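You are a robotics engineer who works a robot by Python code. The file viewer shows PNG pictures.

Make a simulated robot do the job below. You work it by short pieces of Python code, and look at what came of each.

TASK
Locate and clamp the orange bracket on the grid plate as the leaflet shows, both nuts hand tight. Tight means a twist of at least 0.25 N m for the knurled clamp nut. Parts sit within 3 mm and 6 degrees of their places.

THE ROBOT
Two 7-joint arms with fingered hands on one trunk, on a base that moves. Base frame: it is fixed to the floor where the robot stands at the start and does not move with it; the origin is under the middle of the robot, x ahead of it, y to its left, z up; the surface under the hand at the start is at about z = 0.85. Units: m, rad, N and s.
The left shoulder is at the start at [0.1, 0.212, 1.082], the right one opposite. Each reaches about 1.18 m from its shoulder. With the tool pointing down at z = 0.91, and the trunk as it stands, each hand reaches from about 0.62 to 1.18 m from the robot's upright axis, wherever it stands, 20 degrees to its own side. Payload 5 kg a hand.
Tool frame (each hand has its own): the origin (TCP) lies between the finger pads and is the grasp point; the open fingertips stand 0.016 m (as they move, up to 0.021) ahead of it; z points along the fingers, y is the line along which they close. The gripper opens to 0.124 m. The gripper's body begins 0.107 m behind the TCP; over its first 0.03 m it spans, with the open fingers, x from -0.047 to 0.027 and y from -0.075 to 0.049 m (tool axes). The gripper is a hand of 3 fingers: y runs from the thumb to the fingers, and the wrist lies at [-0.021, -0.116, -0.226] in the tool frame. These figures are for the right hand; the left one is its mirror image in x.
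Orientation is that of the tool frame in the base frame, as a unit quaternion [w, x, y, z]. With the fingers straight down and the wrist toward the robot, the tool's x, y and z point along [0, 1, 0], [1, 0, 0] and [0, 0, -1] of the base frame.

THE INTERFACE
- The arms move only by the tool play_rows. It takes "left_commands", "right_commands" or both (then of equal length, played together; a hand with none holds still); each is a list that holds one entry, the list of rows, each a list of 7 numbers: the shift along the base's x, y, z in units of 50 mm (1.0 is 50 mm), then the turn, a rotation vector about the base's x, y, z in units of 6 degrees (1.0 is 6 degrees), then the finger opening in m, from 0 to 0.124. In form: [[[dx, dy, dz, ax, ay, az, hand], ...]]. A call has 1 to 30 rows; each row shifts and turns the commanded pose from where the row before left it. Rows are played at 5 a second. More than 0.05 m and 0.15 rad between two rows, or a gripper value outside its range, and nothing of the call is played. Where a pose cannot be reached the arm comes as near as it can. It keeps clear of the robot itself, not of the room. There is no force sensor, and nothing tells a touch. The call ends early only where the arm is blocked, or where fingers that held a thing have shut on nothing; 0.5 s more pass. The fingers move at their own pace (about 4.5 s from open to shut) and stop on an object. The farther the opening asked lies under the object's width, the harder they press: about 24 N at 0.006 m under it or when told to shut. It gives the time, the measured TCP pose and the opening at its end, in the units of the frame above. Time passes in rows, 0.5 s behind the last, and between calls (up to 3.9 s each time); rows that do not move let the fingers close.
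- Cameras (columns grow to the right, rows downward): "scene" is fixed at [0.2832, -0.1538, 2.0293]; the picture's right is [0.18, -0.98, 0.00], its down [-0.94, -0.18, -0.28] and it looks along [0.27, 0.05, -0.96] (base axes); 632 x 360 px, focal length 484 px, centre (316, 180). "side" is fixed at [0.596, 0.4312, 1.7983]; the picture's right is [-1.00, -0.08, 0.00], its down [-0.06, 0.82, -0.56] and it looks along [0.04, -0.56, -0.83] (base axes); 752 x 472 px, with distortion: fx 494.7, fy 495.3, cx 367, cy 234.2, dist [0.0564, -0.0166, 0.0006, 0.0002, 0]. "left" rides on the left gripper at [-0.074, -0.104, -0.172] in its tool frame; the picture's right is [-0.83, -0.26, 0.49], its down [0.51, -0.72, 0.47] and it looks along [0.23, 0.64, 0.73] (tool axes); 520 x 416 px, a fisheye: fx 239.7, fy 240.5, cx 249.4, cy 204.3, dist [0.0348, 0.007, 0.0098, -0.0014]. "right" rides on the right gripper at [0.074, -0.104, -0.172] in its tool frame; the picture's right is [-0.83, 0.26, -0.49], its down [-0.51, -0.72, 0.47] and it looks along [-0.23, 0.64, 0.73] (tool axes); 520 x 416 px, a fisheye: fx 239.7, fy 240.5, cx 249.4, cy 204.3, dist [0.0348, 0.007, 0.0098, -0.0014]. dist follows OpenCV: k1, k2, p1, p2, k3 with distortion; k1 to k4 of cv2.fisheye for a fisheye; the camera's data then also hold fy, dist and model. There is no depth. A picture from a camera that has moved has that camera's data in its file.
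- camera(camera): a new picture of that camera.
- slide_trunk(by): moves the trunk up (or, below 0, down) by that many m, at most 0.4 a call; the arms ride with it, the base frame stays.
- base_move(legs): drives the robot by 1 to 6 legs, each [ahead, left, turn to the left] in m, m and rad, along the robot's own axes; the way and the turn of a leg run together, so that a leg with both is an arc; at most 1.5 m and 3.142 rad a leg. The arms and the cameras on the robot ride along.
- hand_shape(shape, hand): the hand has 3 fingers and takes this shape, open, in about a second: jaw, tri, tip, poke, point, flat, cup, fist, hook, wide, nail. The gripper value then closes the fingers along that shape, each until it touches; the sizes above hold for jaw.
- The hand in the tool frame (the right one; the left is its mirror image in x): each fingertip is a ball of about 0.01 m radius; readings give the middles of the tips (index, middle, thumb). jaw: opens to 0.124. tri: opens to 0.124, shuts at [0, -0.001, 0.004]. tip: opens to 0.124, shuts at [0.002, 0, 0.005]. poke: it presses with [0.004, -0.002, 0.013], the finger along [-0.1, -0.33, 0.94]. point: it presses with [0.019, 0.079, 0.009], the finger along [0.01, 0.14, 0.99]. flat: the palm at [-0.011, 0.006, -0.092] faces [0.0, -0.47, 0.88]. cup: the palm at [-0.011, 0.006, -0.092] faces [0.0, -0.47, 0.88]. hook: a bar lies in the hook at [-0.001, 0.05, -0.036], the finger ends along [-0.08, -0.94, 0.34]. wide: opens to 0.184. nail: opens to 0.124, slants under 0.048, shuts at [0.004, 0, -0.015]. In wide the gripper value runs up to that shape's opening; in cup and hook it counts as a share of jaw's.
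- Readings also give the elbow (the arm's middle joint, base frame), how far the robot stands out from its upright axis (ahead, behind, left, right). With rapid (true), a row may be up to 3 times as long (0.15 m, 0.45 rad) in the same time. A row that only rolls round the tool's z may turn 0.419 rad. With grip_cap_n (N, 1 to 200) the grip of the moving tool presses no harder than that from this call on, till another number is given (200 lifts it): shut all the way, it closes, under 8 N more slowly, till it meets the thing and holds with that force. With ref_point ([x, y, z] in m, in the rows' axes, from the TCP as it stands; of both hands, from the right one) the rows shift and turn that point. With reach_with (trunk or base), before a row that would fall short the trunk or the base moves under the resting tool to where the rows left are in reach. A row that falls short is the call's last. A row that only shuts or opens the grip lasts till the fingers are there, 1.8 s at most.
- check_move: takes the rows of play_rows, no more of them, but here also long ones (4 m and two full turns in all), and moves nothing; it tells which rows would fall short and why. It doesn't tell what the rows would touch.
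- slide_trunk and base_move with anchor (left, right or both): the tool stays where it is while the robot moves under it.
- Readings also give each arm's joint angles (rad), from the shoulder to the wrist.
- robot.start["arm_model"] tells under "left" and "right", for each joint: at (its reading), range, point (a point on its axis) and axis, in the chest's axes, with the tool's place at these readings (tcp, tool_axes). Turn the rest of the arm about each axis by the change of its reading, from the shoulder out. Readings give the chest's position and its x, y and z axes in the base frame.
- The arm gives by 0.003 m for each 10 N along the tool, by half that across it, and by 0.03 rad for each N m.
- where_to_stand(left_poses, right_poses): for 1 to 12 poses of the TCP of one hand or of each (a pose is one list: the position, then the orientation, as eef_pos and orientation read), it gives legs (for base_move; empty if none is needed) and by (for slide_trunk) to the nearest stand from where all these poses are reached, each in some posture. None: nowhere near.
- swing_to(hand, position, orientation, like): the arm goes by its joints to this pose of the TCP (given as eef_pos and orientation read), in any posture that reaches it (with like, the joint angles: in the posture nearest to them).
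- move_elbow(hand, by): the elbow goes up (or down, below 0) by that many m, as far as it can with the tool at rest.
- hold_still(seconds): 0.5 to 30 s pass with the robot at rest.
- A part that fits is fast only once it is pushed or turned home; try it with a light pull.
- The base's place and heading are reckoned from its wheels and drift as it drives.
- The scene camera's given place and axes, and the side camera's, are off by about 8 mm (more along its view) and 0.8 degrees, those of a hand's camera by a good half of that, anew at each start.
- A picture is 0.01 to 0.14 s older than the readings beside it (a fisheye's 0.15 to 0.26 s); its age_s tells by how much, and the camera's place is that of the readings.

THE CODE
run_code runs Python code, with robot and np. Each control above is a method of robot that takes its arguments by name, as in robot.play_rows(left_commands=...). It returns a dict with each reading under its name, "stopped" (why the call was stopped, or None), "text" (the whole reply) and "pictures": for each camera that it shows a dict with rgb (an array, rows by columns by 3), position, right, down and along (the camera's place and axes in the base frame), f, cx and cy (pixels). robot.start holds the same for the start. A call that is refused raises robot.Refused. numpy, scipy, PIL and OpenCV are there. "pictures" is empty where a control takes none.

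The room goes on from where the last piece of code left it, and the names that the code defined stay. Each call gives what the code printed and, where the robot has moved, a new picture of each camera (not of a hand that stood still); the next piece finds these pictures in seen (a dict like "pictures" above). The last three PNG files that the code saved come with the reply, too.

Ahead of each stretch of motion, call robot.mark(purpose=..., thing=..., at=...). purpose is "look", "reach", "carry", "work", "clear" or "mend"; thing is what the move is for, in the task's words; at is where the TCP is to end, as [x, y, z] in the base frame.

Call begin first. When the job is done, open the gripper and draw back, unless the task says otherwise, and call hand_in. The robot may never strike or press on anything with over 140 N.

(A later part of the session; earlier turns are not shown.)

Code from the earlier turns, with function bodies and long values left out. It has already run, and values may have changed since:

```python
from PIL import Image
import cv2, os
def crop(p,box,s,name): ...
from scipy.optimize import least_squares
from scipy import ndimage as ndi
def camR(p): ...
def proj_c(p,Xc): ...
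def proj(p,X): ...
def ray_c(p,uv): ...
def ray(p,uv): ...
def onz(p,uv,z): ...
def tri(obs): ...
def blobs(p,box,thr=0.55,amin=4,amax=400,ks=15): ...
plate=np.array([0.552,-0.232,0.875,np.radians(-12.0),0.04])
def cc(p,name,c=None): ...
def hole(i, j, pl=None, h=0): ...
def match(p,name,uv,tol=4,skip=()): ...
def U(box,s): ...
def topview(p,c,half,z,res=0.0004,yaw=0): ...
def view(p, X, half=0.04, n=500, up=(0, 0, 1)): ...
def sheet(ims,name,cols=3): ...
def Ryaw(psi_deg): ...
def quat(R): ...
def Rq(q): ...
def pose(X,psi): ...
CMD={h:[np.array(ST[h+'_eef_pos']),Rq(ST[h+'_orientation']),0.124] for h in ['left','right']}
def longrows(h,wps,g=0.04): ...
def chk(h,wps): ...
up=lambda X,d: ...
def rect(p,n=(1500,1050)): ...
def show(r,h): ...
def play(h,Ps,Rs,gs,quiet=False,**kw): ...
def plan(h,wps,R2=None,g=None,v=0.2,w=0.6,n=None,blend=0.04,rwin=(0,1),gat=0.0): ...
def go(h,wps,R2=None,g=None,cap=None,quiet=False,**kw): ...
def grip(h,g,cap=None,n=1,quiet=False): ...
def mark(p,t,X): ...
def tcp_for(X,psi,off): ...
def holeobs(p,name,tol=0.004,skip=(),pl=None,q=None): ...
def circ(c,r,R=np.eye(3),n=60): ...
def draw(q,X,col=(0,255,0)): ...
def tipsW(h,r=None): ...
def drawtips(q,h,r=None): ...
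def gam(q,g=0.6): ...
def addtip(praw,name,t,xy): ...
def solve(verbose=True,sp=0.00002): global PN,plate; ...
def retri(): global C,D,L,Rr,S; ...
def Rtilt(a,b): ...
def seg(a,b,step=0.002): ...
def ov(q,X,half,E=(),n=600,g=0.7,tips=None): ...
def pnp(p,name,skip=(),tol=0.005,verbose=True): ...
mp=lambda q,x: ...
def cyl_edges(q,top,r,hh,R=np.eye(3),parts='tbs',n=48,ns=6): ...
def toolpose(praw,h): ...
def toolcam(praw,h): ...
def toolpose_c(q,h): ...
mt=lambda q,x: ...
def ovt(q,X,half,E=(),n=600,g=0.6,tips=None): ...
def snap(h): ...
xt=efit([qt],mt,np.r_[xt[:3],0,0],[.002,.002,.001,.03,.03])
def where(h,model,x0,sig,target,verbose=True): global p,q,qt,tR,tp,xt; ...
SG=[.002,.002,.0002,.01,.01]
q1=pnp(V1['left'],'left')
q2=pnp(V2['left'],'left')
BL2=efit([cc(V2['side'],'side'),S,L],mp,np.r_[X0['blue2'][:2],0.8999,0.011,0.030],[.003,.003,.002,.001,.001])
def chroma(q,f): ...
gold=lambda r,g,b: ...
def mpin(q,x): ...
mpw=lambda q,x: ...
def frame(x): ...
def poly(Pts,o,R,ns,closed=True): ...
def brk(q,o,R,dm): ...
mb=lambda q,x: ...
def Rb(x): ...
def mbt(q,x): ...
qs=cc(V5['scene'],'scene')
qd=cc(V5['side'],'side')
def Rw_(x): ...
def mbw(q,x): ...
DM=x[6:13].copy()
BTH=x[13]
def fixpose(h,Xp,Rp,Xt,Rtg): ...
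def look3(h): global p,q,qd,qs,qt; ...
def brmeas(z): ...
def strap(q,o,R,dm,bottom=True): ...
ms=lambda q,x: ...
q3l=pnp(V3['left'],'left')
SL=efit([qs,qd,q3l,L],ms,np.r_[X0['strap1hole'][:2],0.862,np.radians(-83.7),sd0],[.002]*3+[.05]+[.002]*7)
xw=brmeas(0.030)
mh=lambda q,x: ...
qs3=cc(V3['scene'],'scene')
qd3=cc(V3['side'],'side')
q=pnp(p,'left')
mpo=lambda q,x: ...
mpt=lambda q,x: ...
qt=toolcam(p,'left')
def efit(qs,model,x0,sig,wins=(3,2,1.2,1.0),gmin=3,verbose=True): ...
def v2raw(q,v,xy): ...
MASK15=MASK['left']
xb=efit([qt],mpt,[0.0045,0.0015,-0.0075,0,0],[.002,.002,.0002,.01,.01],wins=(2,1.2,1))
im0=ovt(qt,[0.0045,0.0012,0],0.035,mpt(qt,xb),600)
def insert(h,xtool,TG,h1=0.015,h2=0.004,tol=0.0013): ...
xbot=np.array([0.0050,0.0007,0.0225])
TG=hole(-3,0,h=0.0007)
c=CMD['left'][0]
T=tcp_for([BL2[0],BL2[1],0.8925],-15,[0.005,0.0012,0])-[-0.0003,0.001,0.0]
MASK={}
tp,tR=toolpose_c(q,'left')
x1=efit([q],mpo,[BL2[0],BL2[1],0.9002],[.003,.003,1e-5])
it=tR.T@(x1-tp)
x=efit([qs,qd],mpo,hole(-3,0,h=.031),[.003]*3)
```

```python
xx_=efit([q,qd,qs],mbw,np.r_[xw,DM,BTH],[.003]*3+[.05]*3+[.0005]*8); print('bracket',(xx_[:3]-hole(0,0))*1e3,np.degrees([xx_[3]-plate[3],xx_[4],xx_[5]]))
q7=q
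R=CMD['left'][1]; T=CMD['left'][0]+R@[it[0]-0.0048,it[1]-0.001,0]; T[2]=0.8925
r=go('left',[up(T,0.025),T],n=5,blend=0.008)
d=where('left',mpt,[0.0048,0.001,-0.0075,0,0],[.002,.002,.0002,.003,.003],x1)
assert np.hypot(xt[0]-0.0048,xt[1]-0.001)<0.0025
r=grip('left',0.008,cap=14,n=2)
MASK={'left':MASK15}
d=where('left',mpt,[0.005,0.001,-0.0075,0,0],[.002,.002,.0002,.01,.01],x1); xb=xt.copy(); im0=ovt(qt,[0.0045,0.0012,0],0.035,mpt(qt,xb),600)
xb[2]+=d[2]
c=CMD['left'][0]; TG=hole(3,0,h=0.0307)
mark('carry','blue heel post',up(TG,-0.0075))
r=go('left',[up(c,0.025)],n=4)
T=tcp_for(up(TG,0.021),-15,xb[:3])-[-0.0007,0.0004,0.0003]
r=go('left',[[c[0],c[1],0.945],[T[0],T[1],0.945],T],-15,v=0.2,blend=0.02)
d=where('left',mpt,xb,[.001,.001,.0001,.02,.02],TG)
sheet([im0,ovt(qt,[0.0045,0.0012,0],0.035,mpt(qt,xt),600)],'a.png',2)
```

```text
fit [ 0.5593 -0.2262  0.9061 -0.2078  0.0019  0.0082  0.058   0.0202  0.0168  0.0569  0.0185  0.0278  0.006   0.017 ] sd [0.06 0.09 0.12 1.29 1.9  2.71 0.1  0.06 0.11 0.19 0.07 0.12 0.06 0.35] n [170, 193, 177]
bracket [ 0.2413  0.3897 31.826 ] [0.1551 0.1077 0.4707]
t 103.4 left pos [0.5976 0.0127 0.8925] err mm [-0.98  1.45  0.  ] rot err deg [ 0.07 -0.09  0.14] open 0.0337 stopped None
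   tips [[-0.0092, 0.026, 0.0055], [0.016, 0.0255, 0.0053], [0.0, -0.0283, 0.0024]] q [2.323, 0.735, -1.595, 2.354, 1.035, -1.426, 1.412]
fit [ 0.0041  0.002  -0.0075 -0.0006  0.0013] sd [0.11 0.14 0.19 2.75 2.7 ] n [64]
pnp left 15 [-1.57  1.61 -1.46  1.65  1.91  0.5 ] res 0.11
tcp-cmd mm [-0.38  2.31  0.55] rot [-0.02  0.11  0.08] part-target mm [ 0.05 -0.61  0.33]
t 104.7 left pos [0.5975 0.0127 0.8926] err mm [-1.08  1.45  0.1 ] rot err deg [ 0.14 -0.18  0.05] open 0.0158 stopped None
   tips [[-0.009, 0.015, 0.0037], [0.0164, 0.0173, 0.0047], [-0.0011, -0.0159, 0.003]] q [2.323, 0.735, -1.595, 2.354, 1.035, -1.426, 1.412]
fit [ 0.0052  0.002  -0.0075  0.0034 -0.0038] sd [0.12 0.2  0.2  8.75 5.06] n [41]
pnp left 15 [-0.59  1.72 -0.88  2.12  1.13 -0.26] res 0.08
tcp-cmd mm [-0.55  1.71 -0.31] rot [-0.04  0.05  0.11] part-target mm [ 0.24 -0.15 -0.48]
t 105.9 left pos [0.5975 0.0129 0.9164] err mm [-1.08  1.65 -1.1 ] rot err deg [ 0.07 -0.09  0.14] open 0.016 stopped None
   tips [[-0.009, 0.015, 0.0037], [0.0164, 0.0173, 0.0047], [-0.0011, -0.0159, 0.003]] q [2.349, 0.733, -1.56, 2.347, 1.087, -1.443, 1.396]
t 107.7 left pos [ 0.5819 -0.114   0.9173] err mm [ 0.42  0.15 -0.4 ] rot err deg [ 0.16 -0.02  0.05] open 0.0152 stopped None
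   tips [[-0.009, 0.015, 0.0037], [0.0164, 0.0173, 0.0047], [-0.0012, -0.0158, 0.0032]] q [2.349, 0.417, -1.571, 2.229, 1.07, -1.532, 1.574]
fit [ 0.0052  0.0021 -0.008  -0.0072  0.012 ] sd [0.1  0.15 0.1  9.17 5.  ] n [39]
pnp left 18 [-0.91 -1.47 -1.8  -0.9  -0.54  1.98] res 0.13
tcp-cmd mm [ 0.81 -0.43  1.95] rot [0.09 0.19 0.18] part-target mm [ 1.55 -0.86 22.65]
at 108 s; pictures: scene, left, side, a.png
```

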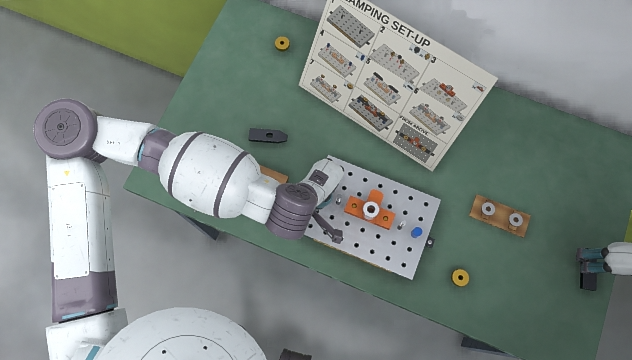

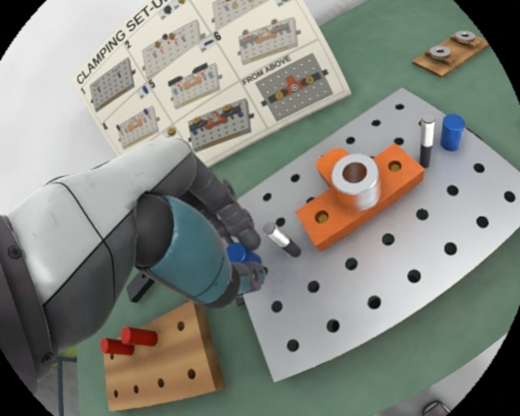

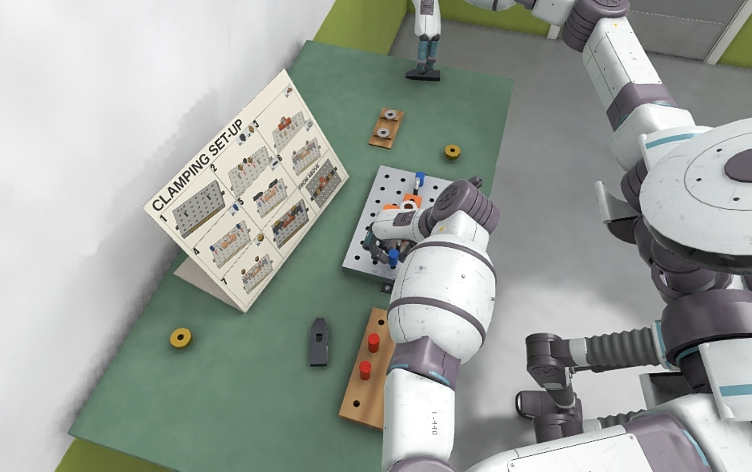

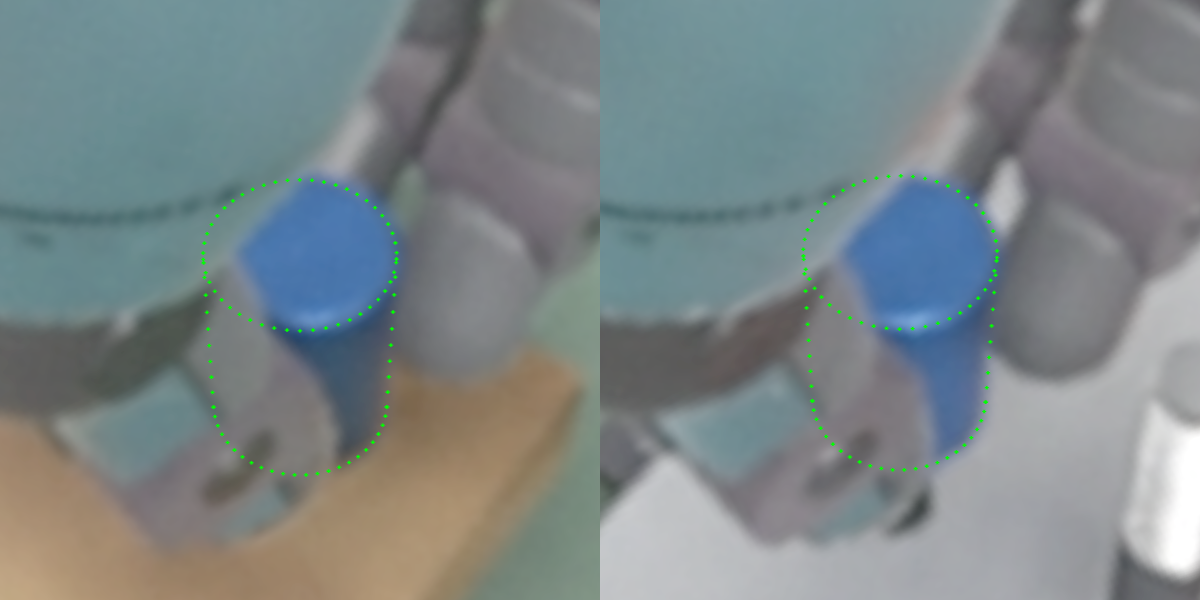

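```python
q8=q
xbot=np.array([0.0051,0.0019,0.022]); TG=hole(3,0,h=0.0007)
d=insert('left',xbot,TG)
x=efit([qt],mpt,xb,[.001,.001,.0005,.05,.05],wins=(2,1.2,1))
sheet([ovt(qt,[0.0045,0.0012,0],0.035,mpt(qt,x),600)],'a.png',1)
Image.fromarray(rect(q7)).save('b.png')
```

```text
pnp left 18 [-0.92 -1.47 -1.8  -0.89 -0.53  1.97] res 0.13
tcp-cmd mm [ 0.81 -0.43  1.94] rot [0.09 0.19 0.18] part-target mm [ 1.26 -0.89 22.62]
t 108.6 left pos [ 0.58   -0.113   0.9103] err mm [-0.22  0.26  0.22] rot err deg [ 0.07 -0.09  0.14] open 0.0152 stopped None
   tips [[-0.009, 0.015, 0.0037], [0.0164, 0.0173, 0.0047], [-0.0012, -0.0158, 0.0032]] q [2.34, 0.421, -1.578, 2.239, 1.054, -1.532, 1.583]
pnp left 18 [-0.5  -1.49 -0.56 -0.63  0.64  1.6 ] res 0.17
tcp-cmd mm [0.2  0.07 1.17] rot [-0.07  0.08  0.13] part-target mm [-0.56  0.43 14.22]
t 109.9 left pos [ 0.5805 -0.1131  0.8996] err mm [-0.06  0.42 -0.25] rot err deg [ 0.07 -0.09  0.14] open 0.0145 stopped None
   tips [[-0.009, 0.015, 0.0037], [0.0164, 0.0173, 0.0047], [-0.0006, -0.0161, 0.0034]] q [2.346, 0.422, -1.595, 2.243, 1.044, -1.52, 1.59]
pnp left 17 [-0.19  0.91  0.5   1.45  0.67  0.24] res 0.14
tcp-cmd mm [ 0.05  0.95 -0.16] rot [-0.04  0.03  0.07] part-target mm [-0.36  1.06  2.67]
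fit [ 0.0058  0.0018 -0.0081 -0.0418 -0.0432] sd [ 0.21  0.32  0.46 14.56  6.65] n [38]
at 110 s; pictures: scene, left, side, a.png, b.png
```

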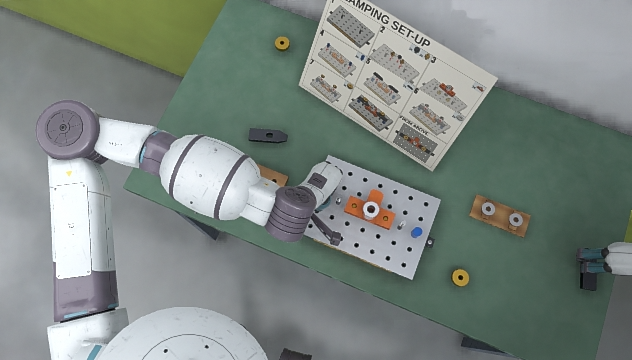

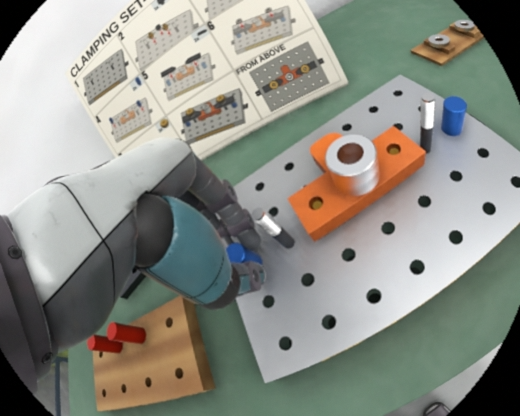

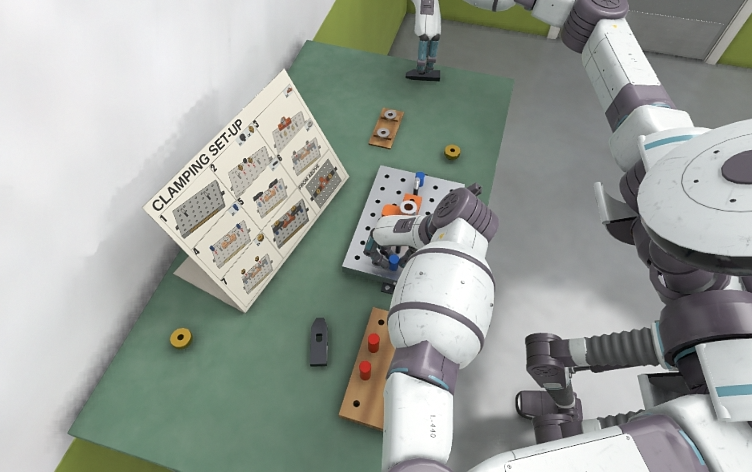

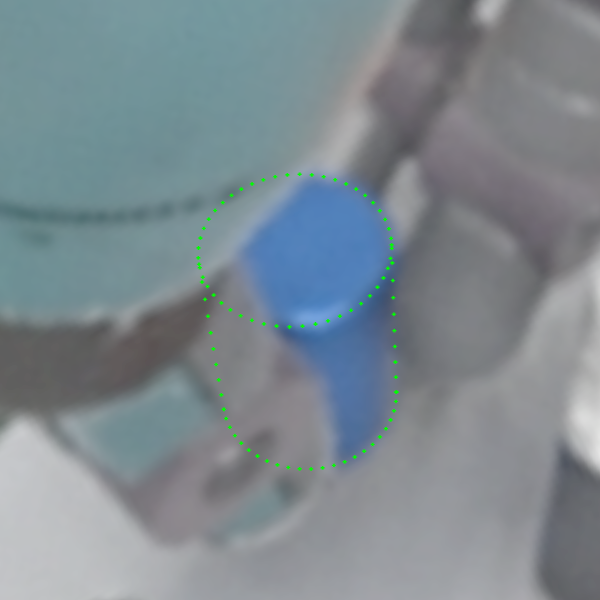

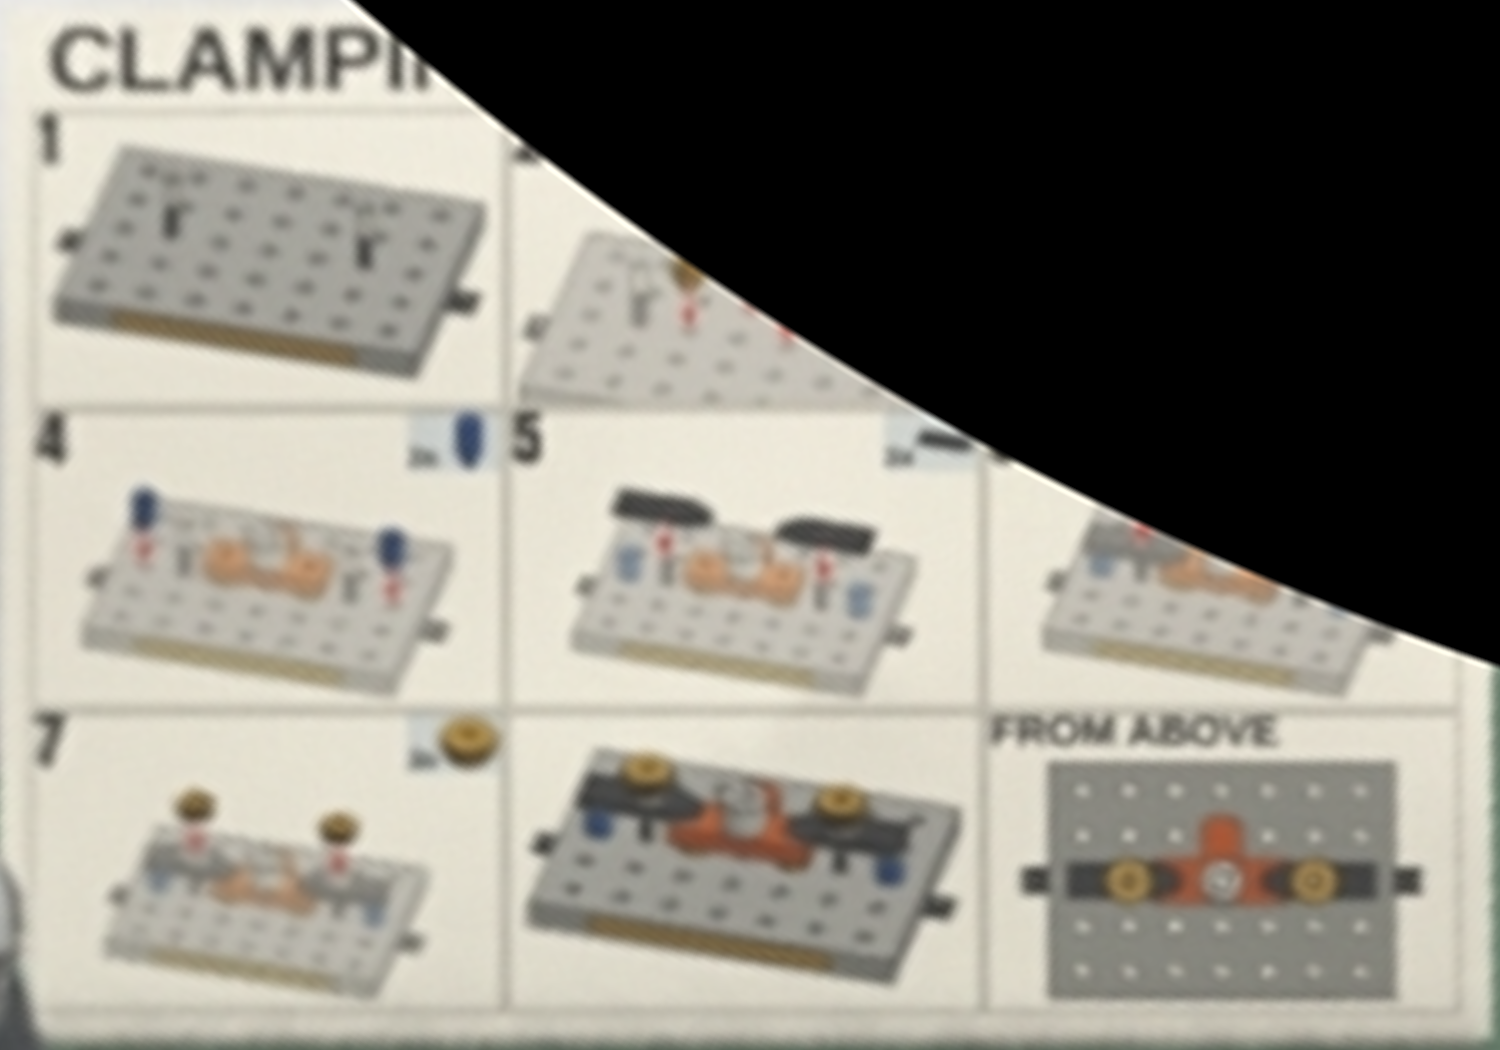

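```python
r=go('left',[CMD['left'][0]-[-0.0002,0.0006,0.004]],n=2)
c=CMD['left'][0]
mark('clear','blue heel post',up(c,0.05))
r=play('left',[up(c,0.0005),up(c,0.001),up(c,0.002),up(c,0.003)],[CMD['left'][1]]*4,[0.036]*4)
psi=np.degrees(SL[3])+90
T=tcp_for([SL[0],SL[1],0.8650],psi,[0.0,0.0,0])-[-0.0003,0.001,0.0]
mark('reach','strap clamp',T)
r=go('left',[[c[0],c[1],0.965],[T[0],T[1],0.965],up(T,0.035)],psi,0.046,v=0.25,blend=0.035,rwin=(0.2,0.8))
MASK={}
look3('left'); tp,tR=toolpose_c(q,'left')
def strap2(q,o,R,dm):
    E=strap(q,o,R,dm); back,nose,w,tn,wn,sl,sw,th=dm
    v=R.T@(q['position']-o); s=1 if v[1]>0 else -1
    if q['name'] in('left','right'):
        E+=poly([[-back,s*w,-th],[tn,s*w,-th],[nose+0.002,s*wn,-th]],o,R,[24,6])
    return E
ms2=lambda q,x: strap2(q,x[:3],frame(x),x[4:12])
SL2=efit([q,qs3,qd3,q3l],ms2,np.r_[SL,0.012],[.002]*3+[.05]+[.002]*8); print(np.degrees(SL2[3]))
it=tR.T@(SL2[:3]-tp); print('in tool',it,'tcp-cmd',tp-CMD['left'][0])
x=efit([qs,qd,q],mpo,hole(3,0,h=.031),[.003]*3); print((x-hole(3,0))*1e3)
sheet([ov(q,SL2[:3],0.065,ms2(q,SL2),700),ov(q,hole(2,0,h=.02),0.08,mpo(q,x),700)],'a.png',2)
```

```text
t 110.9 left pos [ 0.5802 -0.1136  0.8973] err mm [-0.56  0.52  1.45] rot err deg [-0.02 -0.16  0.05] open 0.0145 stopped None
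   tips [[-0.009, 0.015, 0.0037], [0.0164, 0.0173, 0.0047], [0.0004, -0.0157, 0.003]] q [2.339, 0.419, -1.599, 2.241, 1.037, -1.52, 1.592]
t 113.2 left pos [ 0.5818 -0.1131  0.8994] err mm [1.04 1.02 0.55] rot err deg [ 0.14 -0.18  0.05] open 0.0336 stopped None
   tips [[-0.0086, 0.0276, 0.0047], [0.0148, 0.0277, 0.0049], [0.0001, -0.0276, 0.0041]] q [2.34, 0.419, -1.595, 2.239, 1.042, -1.522, 1.59]
t 115.6 left pos [0.72   0.0576 0.9007] err mm [-2.3  1.8  0.7] rot err deg [ 0.09 -0.08  0.07] open 0.0435 stopped None
   tips [[-0.0094, 0.0328, 0.0051], [0.0147, 0.0331, 0.0047], [0.0003, -0.0337, 0.0044]] q [2.335, 0.7, -1.621, 2.086, 1.03, -1.506, 1.515]
few holes 2
fit [ 0.7213  0.0565  0.8623 -1.4663  0.0535  0.0416  0.0163  0.0237  0.0082  0.0079  0.0057  0.0117] sd [0.11 0.14 0.18 2.21 0.2  0.27 0.07 0.55 0.31 0.14 0.13 0.19] n [39, 89, 80, 107]
-84.0142266403728
in tool [-0.     -0.0003  0.0383] tcp-cmd [-0.0007  0.0007  0.0006]
fit [ 0.584  -0.1093  0.9045] sd [0.09 0.12 0.28] n [91, 60, 13]
[-0.1229 -0.0713 30.1944]
at 116 s; pictures: scene, left, side, a.png
```

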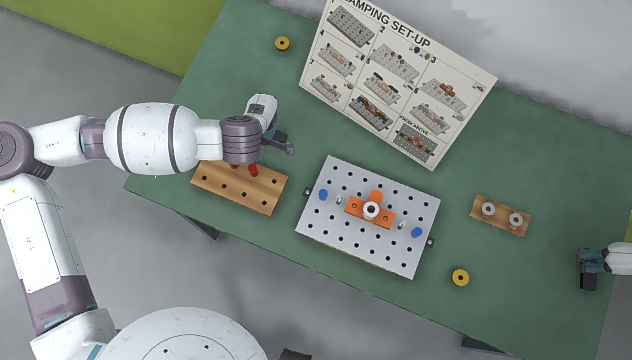

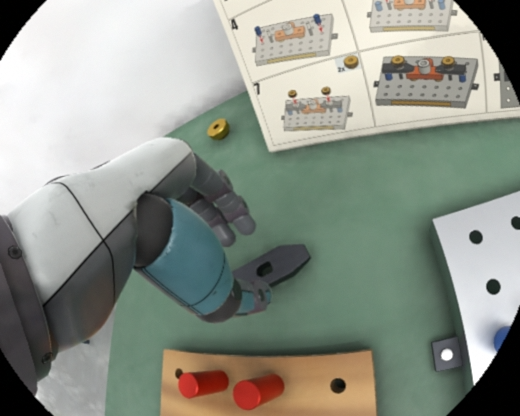

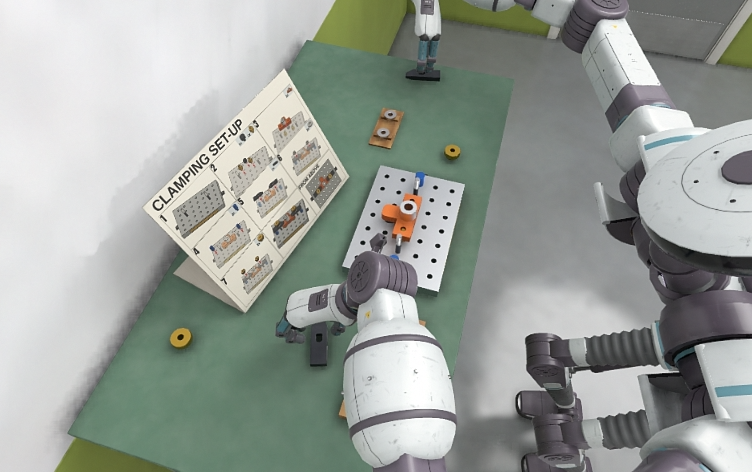

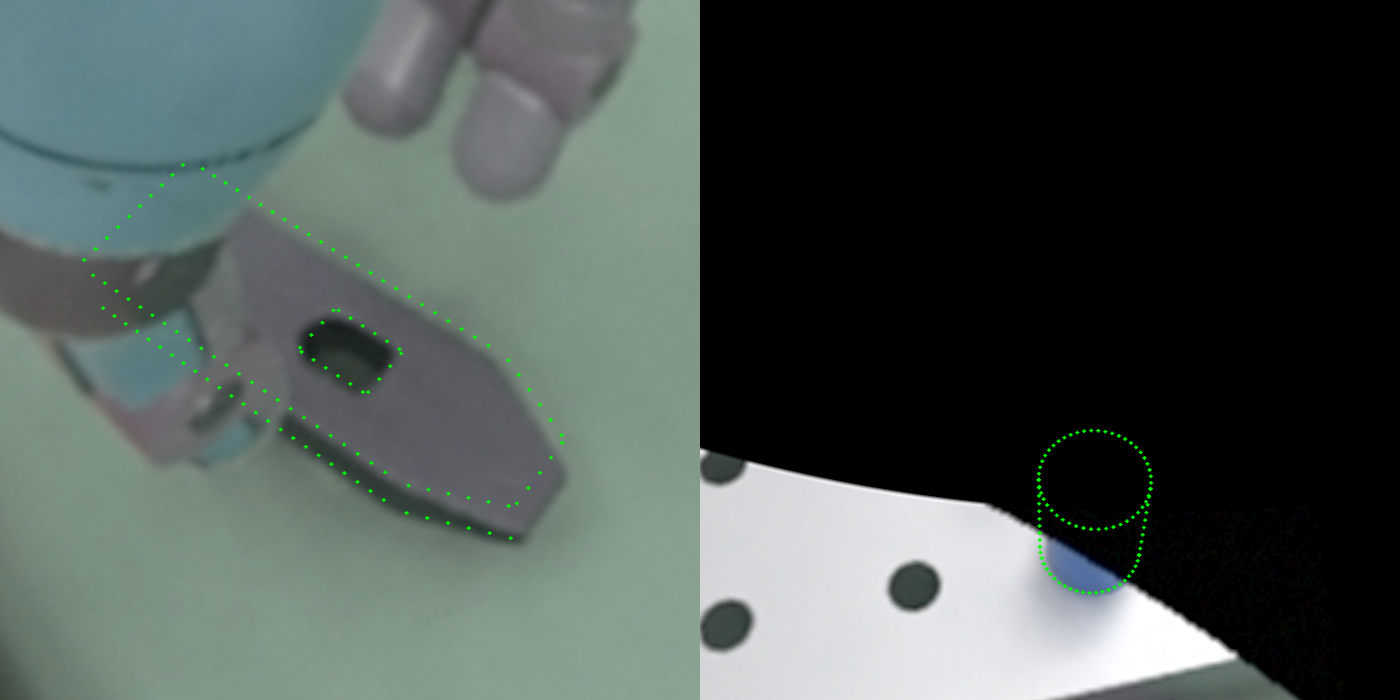

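```python
def strap2(q,o,R,dm):
    back,nose,w,tn,wn,sl,sw,th,nd=dm
    Pn=[[-back,-w,0],[tn,-w,0],[nose,-wn,-nd],[nose,wn,-nd],[tn,w,0],[-back,w,0]]
    E=poly(Pn,o,R,[28,8,7,8,28,12])
    E+=poly([[-sl+.003,-sw,0],[sl-.003,-sw,0],[sl,-sw+.003,0],[sl,sw-.003,0],[sl-.003,sw,0],[-sl+.003,sw,0],[-sl,sw-.003,0],[-sl,-sw+.003,0]],o,R,[7,0,5,0,7,0,5,0])
    v=R.T@(q['position']-o); s=1 if v[1]>0 else -1
    if q['name'] in('left','right'):
        E+=poly([[-back,s*w,-th],[tn,s*w,-th],[nose,s*wn,-th]],o,R,[28,8])
    return E
ms2=lambda q,x: strap2(q,x[:3],frame(x),x[4:13])
# shape from this close view, each view with its own small shift
def ms3(q,x):
    sh=np.r_[x[13:15],0] if q is q9 else np.zeros(3)
    return strap2(q,x[:3]+sh,frame(x),x[4:13])
q9=q
x0=np.r_[SL2[:5],0.044,SL2[6:],0.005,0,0]
SL3=efit([q9,qs3,qd3,q3l],ms3,x0,[.002]*3+[.05]+[.002]*9+[.002]*2); SD=SL3[4:13].copy()
it=tR.T@(SL3[:3]+np.r_[SL3[13:15],0]-tp); print(it); imA=ov(q9,SL3[:3],0.065,ms3(q9,SL3),600)
R=CMD['left'][1]; T=CMD['left'][0]+R@[it[0]+0.001,it[1]+0.0005,0]; T[2]=0.8645
r=go('left',[up(T,0.025),T],n=5,blend=0.008)
r=grip('left',0.015,cap=26,n=2)
mst=lambda q,x: strap2(q,x[:3],Rb(x),SD)
p=snap('left'); qt=toolcam(p,'left')
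xs=efit([qt],mst,[-0.001,-0.0005,0.0035,np.pi,0,0],[.002,.002,.0005,.03,.003,.003]); im0=ovt(qt,[0,0,0.004],0.06,mst(qt,xs),600)
mark('carry','strap clamp',hole(2,0,h=0.047))
r=go('left',[up(T,0.03)],n=5)
p=snap('left'); qt=toolcam(p,'left')
xs2=efit([qt],mst,xs,[.002,.002,.001,.05,.05,.05])
sheet([imA,im0,ovt(qt,[0,0,0.004],0.06,mst(qt,xs2),600)],'a.png',2)
```

```text
fit [ 0.7216  0.0568  0.862  -1.4609  0.0532  0.0461  0.0161  0.0238  0.0078  0.0087  0.0061  0.0119  0.0078 -0.0015  0.0004] sd [0.11 0.13 0.16 1.77 0.2  0.15 0.05 0.37 0.16 0.1  0.09 0.15 0.3  0.08 0.17] n [105, 108, 101, 137]
[ 0.0008 -0.0014  0.0385]
t 117.2 left pos [0.7218 0.0589 0.8666] err mm [0.59 1.43 2.1 ] rot err deg [ 0.08  0.09 -0.02] open 0.0439 stopped None
   tips [[-0.0094, 0.0328, 0.0051], [0.0147, 0.0331, 0.0047], [0.0003, -0.0337, 0.0044]] q [2.29, 0.705, -1.648, 2.091, 0.97, -1.48, 1.532]
t 118.6 left pos [0.7216 0.0586 0.8665] err mm [0.39 1.13 2.  ] rot err deg [ 0.08  0.09 -0.02] open 0.0256 stopped None
   tips [[-0.0076, 0.0223, 0.0048], [0.0162, 0.0229, 0.0054], [-0.0004, -0.0236, 0.0033]] q [2.29, 0.705, -1.648, 2.093, 0.969, -1.478, 1.532]
fit [-0.002  -0.0005  0.0028  3.1391  0.0002 -0.0002] sd [0.13 0.21 0.36 3.73 2.84 2.97] n [88]
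t 119.9 left pos [0.7217 0.0565 0.895 ] err mm [ 0.49 -0.97  0.5 ] rot err deg [0.08 0.09 0.07] open 0.0251 stopped None
   tips [[-0.009, 0.0223, 0.005], [0.0162, 0.0229, 0.0054], [-0.0004, -0.0236, 0.0033]] q [2.325, 0.702, -1.625, 2.087, 1.016, -1.501, 1.517]
fit [-0.0024 -0.0015  0.0017  3.1172  0.0221  0.0151] sd [ 0.13  0.22  0.39  8.9   8.   14.67] n [88]
at 120 s; pictures: scene, left, side, a.png
```

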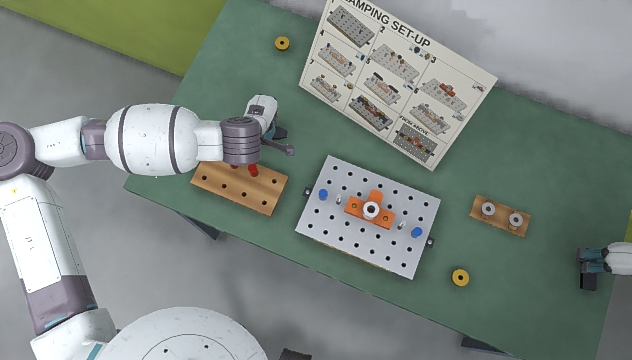

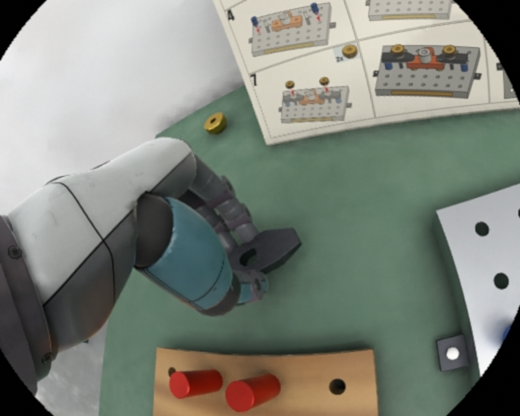

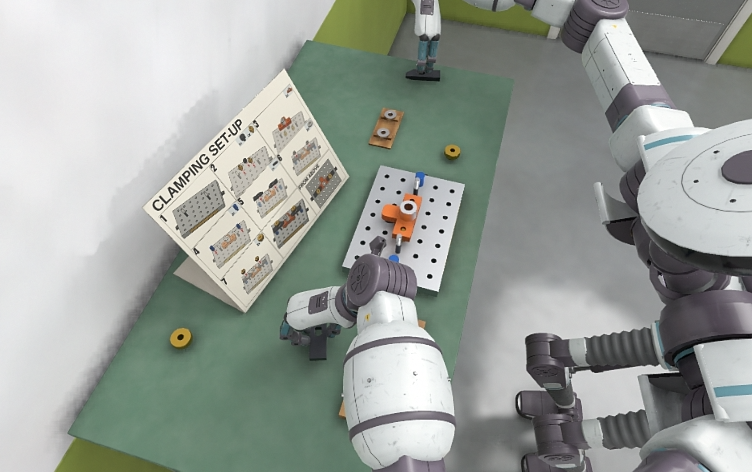

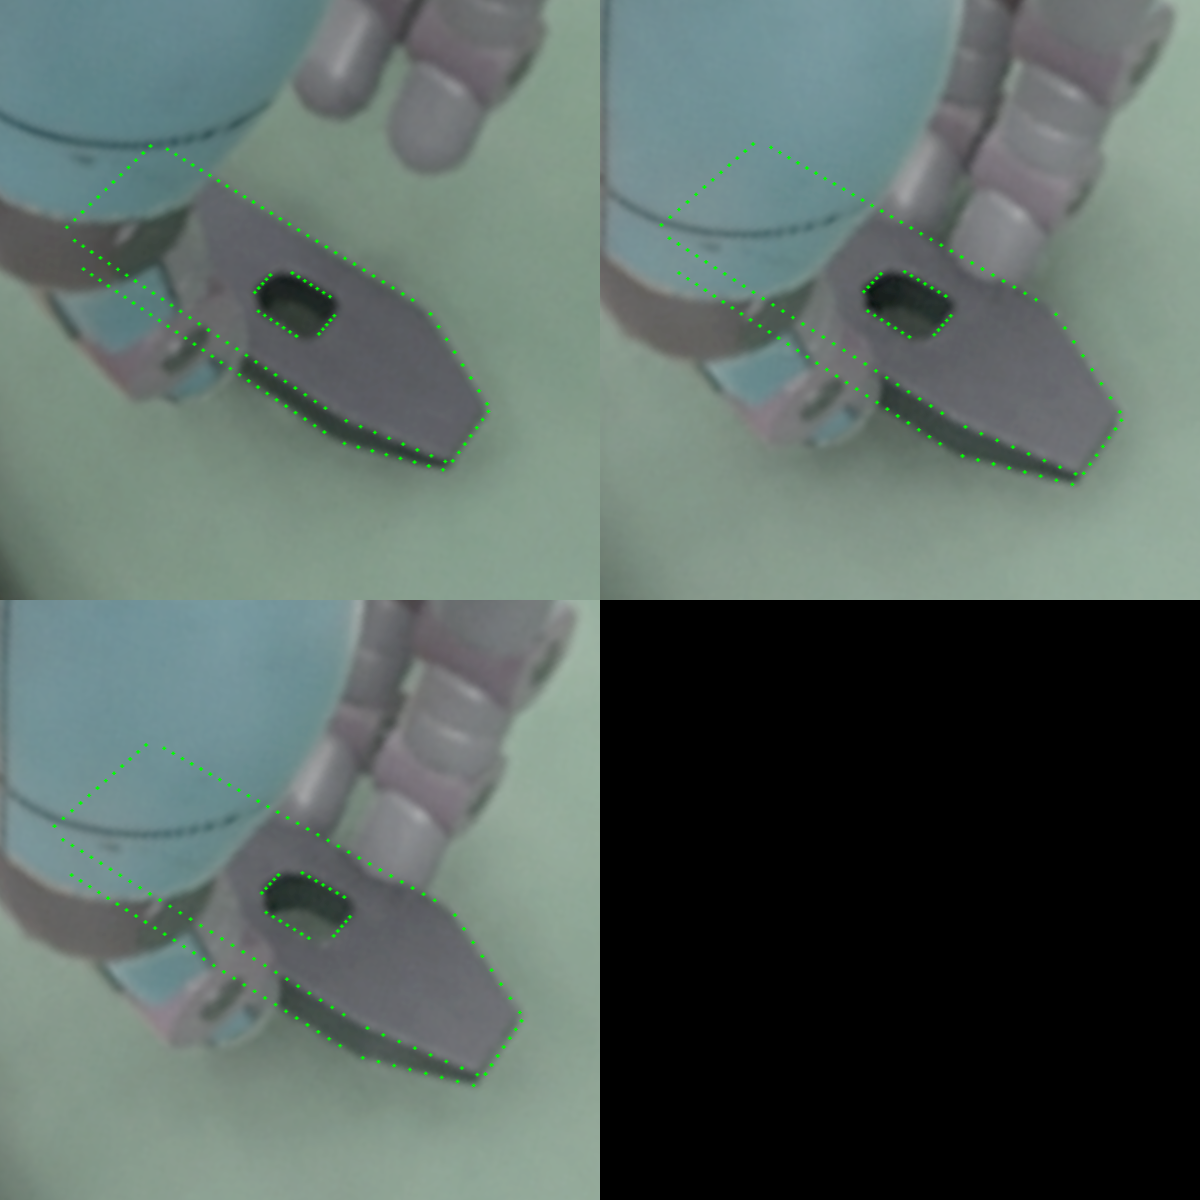

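```python
mstud=lambda q,x: cyl_edges(q,x[:3],x[3],x[2]-0.875,parts='ks',ns=24)
STL=efit([q7,q8,q1,q2],mstud,np.r_[hole(2,0,h=.062),.0055],[.001,.001,.003,.001],wins=(2,1.2,1)); print(STL[:3]-hole(2,0))
STR=efit([q7,q8,q1],mstud,np.r_[hole(-2,0,h=.062),.0055],[.001,.001,.003,.001],wins=(2,1.2,1)); print(STR[:3]-hole(-2,0))
imS=ov(q8,hole(-2,0,h=.04),0.04,mstud(q8,STR),600)
c=CMD['left'][0]; psiP=np.degrees(plate[3])
T=tcp_for(hole(2,0,h=0.084),psiP,[-0.0014,0.0003,0.0042])
r=go('left',[[c[0]-0.01,c[1]-0.01,0.985],[T[0],T[1],0.985],T],psiP,v=0.2,blend=0.03,rwin=(0.2,0.85))
look3('left')
msw=lambda q,x: strap2(q,x[:3],Rw_(x),SD)
v_=view(qt,[0,0,0.004],0.06,600,up=(0,0,-1))
MASK={'left':[v2raw(qt,v_,[(365,0),(350,110),(275,210),(228,275),(250,330),(278,385),(270,430),(180,450),(0,340),(0,0)])]}
MASK25=MASK['left']
xw=efit([q],msw,np.r_[hole(2,0,h=0.084),plate[3]-np.pi/2,0,0],[.003,.003,.0005,.05,.02,.02])
print((xw[:3]-hole(2,0))*1e3,np.degrees([xw[3]-plate[3]+np.pi/2,xw[4],xw[5]]))
sheet([imS]+[ov(qq,xw[:3],0.07,msw(qq,xw),600) for qq in (q,qd,qs)],'a.png',2)
```

```text
fit [ 0.5759 -0.1484  0.9363  0.0054] sd [0.07 0.05 0.11 0.03] n [66, 58, 63, 66]
[ 0.0002 -0.0001  0.062 ]
fit [ 0.5422 -0.3039  0.9369  0.0054] sd [0.13 0.31 0.22 0.04] n [52, 55, 71]
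[-0.0001  0.0009  0.0626]
t 122.9 left pos [ 0.5751 -0.147   0.9628] err mm [-0.64 -0.11  0.29] rot err deg [-0.18 -0.14  0.46] open 0.0253 stopped None
   tips [[-0.009, 0.0223, 0.005], [0.0145, 0.0231, 0.0049], [0.0001, -0.0237, 0.0035]] q [2.429, 0.332, -1.52, 2.173, 1.169, -1.593, 1.637]
pnp left 20 [-1.24 -0.84 -0.29 -0.13 -0.89 -0.23] res 0.12
fit [ 0.5754 -0.1481  0.9588 -1.7714  0.0035  0.0052] sd [ 0.25  0.11  0.41  9.21 14.64  8.28] n [74]
[-0.3188  0.2167 84.4569] [0.5702 0.1993 0.2956]
at 123 s; pictures: scene, left, side, a.png
```

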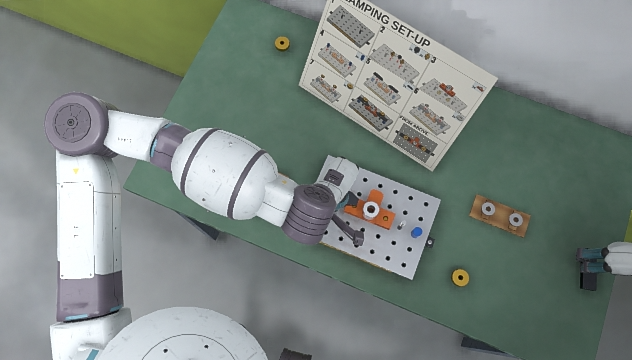

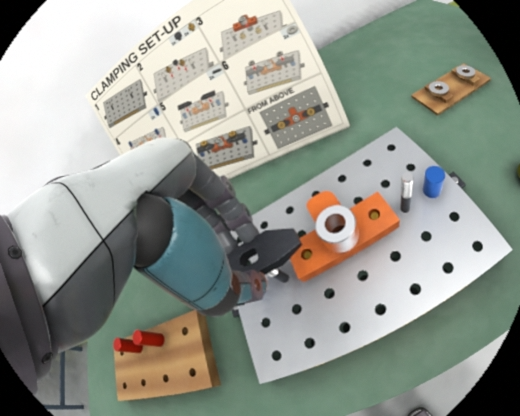

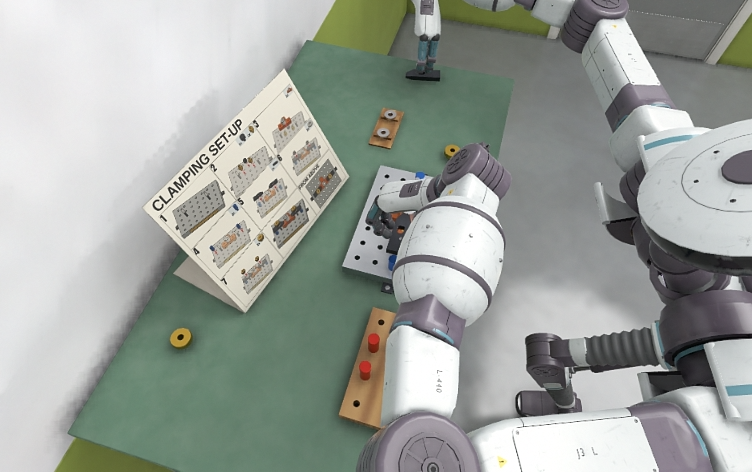

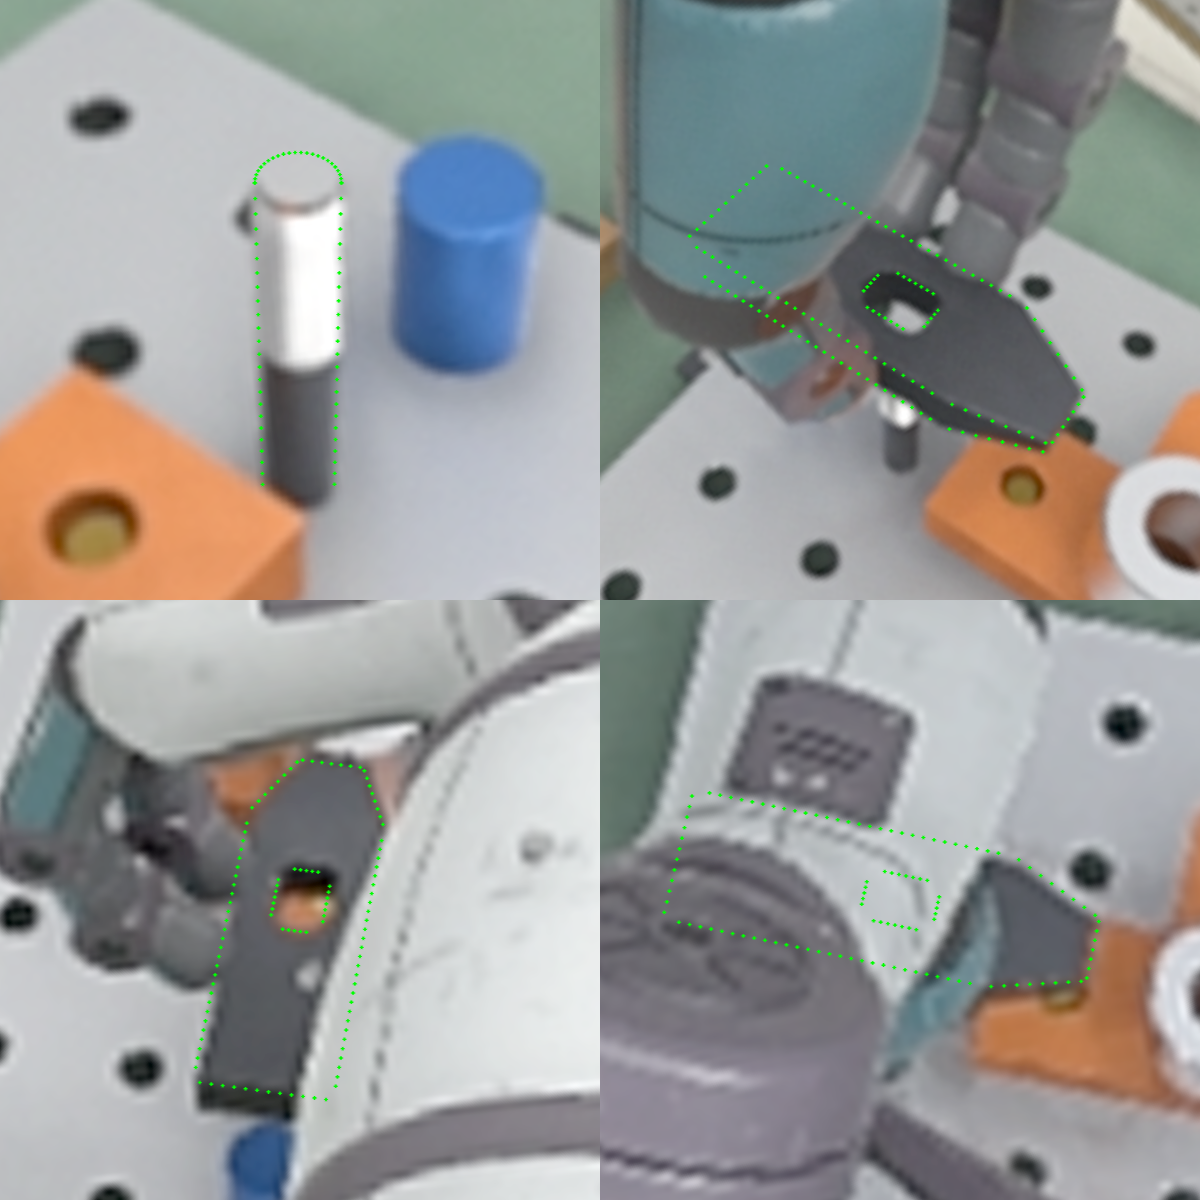

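```python
vd=view(qd,xw[:3],0.07,600); vs=view(qs,xw[:3],0.07,600)
MASK={'left':MASK25,'side':[v2raw(qd,vd,[(600,40),(430,140),(385,230),(335,370),(300,500),(290,600),(600,600)])],'scene':[v2raw(qs,vs,[(0,0),(450,0),(400,250),(395,380),(290,480),(0,600)])]}
xw=efit([q,qd,qs],msw,xw,[.003,.003,.003,.05,.05,.05])
print((xw[:3]-hole(2,0))*1e3,np.degrees([xw[3]-plate[3]+np.pi/2,xw[4],xw[5]]))
tp,tR=toolpose_c(q,'left'); xsl=tR.T@(xw[:3]-tp); print('in tool',xsl,tp-CMD['left'][0])
sheet([ov(qq,xw[:3],0.06,msw(qq,xw),500) for qq in (q,qd,qs)],'a.png',3)
```

```text
fit [ 0.5742 -0.1481  0.9608 -1.7751 -0.0122  0.0231] sd [0.1  0.08 0.18 3.59 5.96 7.18] n [75, 78, 18]
[-1.5325  0.2659 86.4418] [ 0.3587 -0.6992  1.3238]
in tool [-0.0019 -0.0012  0.0027] [0.     0.0005 0.0009]
at 123 s; pictures: a.png
```

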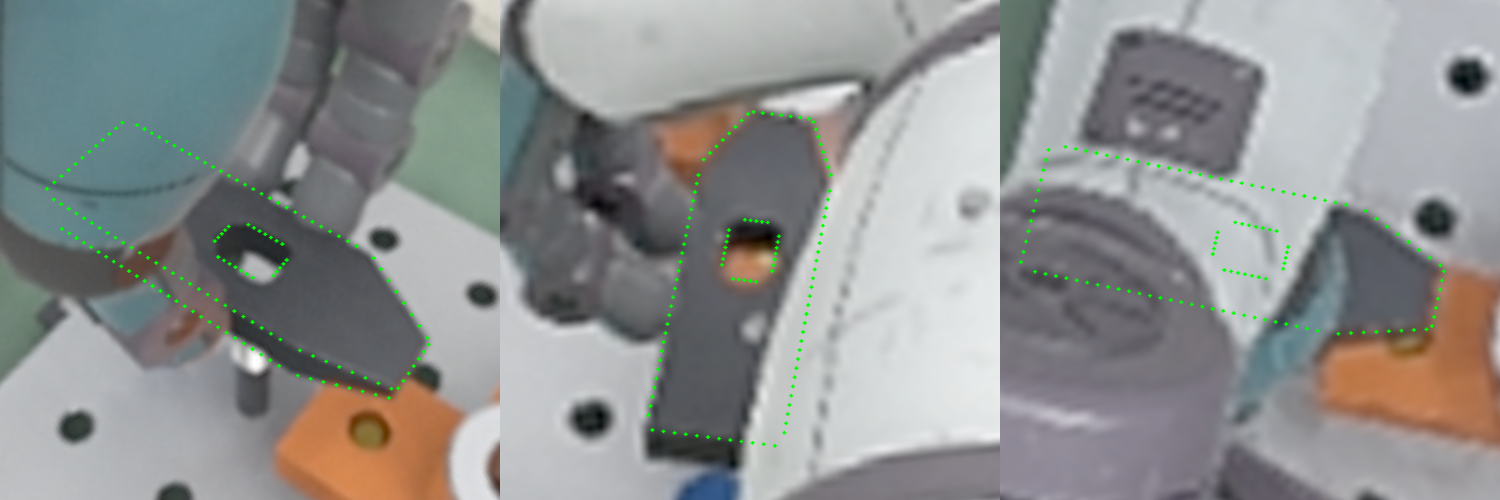

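```python
def stmeas(h,i,z,sgn):
    yaw=plate[3]+sgn*np.pi/2
    look3(h)
    x=efit([q,qd]+([qs] if USE_S else []),msw,np.r_[hole(i,0,h=z),yaw,0,0],[.003,.003,.003,.05,.03,.03],verbose=False)
    print('strap',((x[:3]-hole(i,0))*1e3).round(2),np.degrees([x[3]-yaw,x[4],x[5]]).round(2)); return x
USE_S=False; MASK={'left':MASK25}
RtL=frame([0,0,0,plate[3]-np.pi/2])
xh=xw.copy(); xh[4:]*=0.6
Tn,Rn=fixpose('left',xw[:3],Rw_(xh),hole(2,0,h=0.077)+[0.0002,0,0],RtL)
r=go('left',[Tn],Rn,n=3)
xw=stmeas('left',2,0.077,-1); tp,tR=toolpose_c(q,'left'); e=tp+tR@xsl-hole(2,0); print('by tool',e*1e3)
if np.hypot(e[0],e[1])<0.0013:
    c2=CMD['left'][0]-[0.6*(e[0]-0.0002),0.6*e[1],0]
    r=play('left',[up(c2,-z) for z in (0.001,0.004,0.008,0.012,0.016)],[Rn]*5,[0.015]*5)
    xw=stmeas('left',2,0.061,-1); tp,tR=toolpose_c(q,'left'); e=tp+tR@xsl-hole(2,0); print('by tool',e*1e3)
sheet([ov(qq,xw[:3],0.06,msw(qq,xw),500) for qq in (q,qd,qs)],'a.png',3)
```

```text
t 123.9 left pos [ 0.5778 -0.1456  0.9534] err mm [0.34 1.58 0.3 ] rot err deg [-0.02 -0.06  0.08] open 0.0253 stopped None
   tips [[-0.009, 0.0223, 0.005], [0.0145, 0.0231, 0.0049], [0.0001, -0.0237, 0.0035]] q [2.421, 0.328, -1.538, 2.178, 1.14, -1.592, 1.635]
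pnp left 20 [-1.48 -1.12 -0.9  -4.92  2.88  1.68] res 0.23
strap [ 0.42  0.41 75.71] [-0.18  0.08 -0.05]
by tool [-0.6636  0.1468 77.5032]
t 125.2 left pos [ 0.5768 -0.1471  0.937 ] err mm [-1.18  0.17 -0.1 ] rot err deg [-0.02 -0.06  0.08] open 0.0253 stopped None
   tips [[-0.009, 0.0223, 0.005], [0.0145, 0.0231, 0.0049], [0.0001, -0.0237, 0.0035]] q [2.4, 0.326, -1.557, 2.185, 1.108, -1.587, 1.644]
pnp left 19 [-1.08 -0.96 -2.23  0.55  0.25  0.67] res 0.21
strap [ 0.8   0.2  60.39] [ 0.04 -0.61  0.37]
by tool [ 0.4726  0.2287 61.7046]
at 125 s; pictures: scene, left, side, a.png
```

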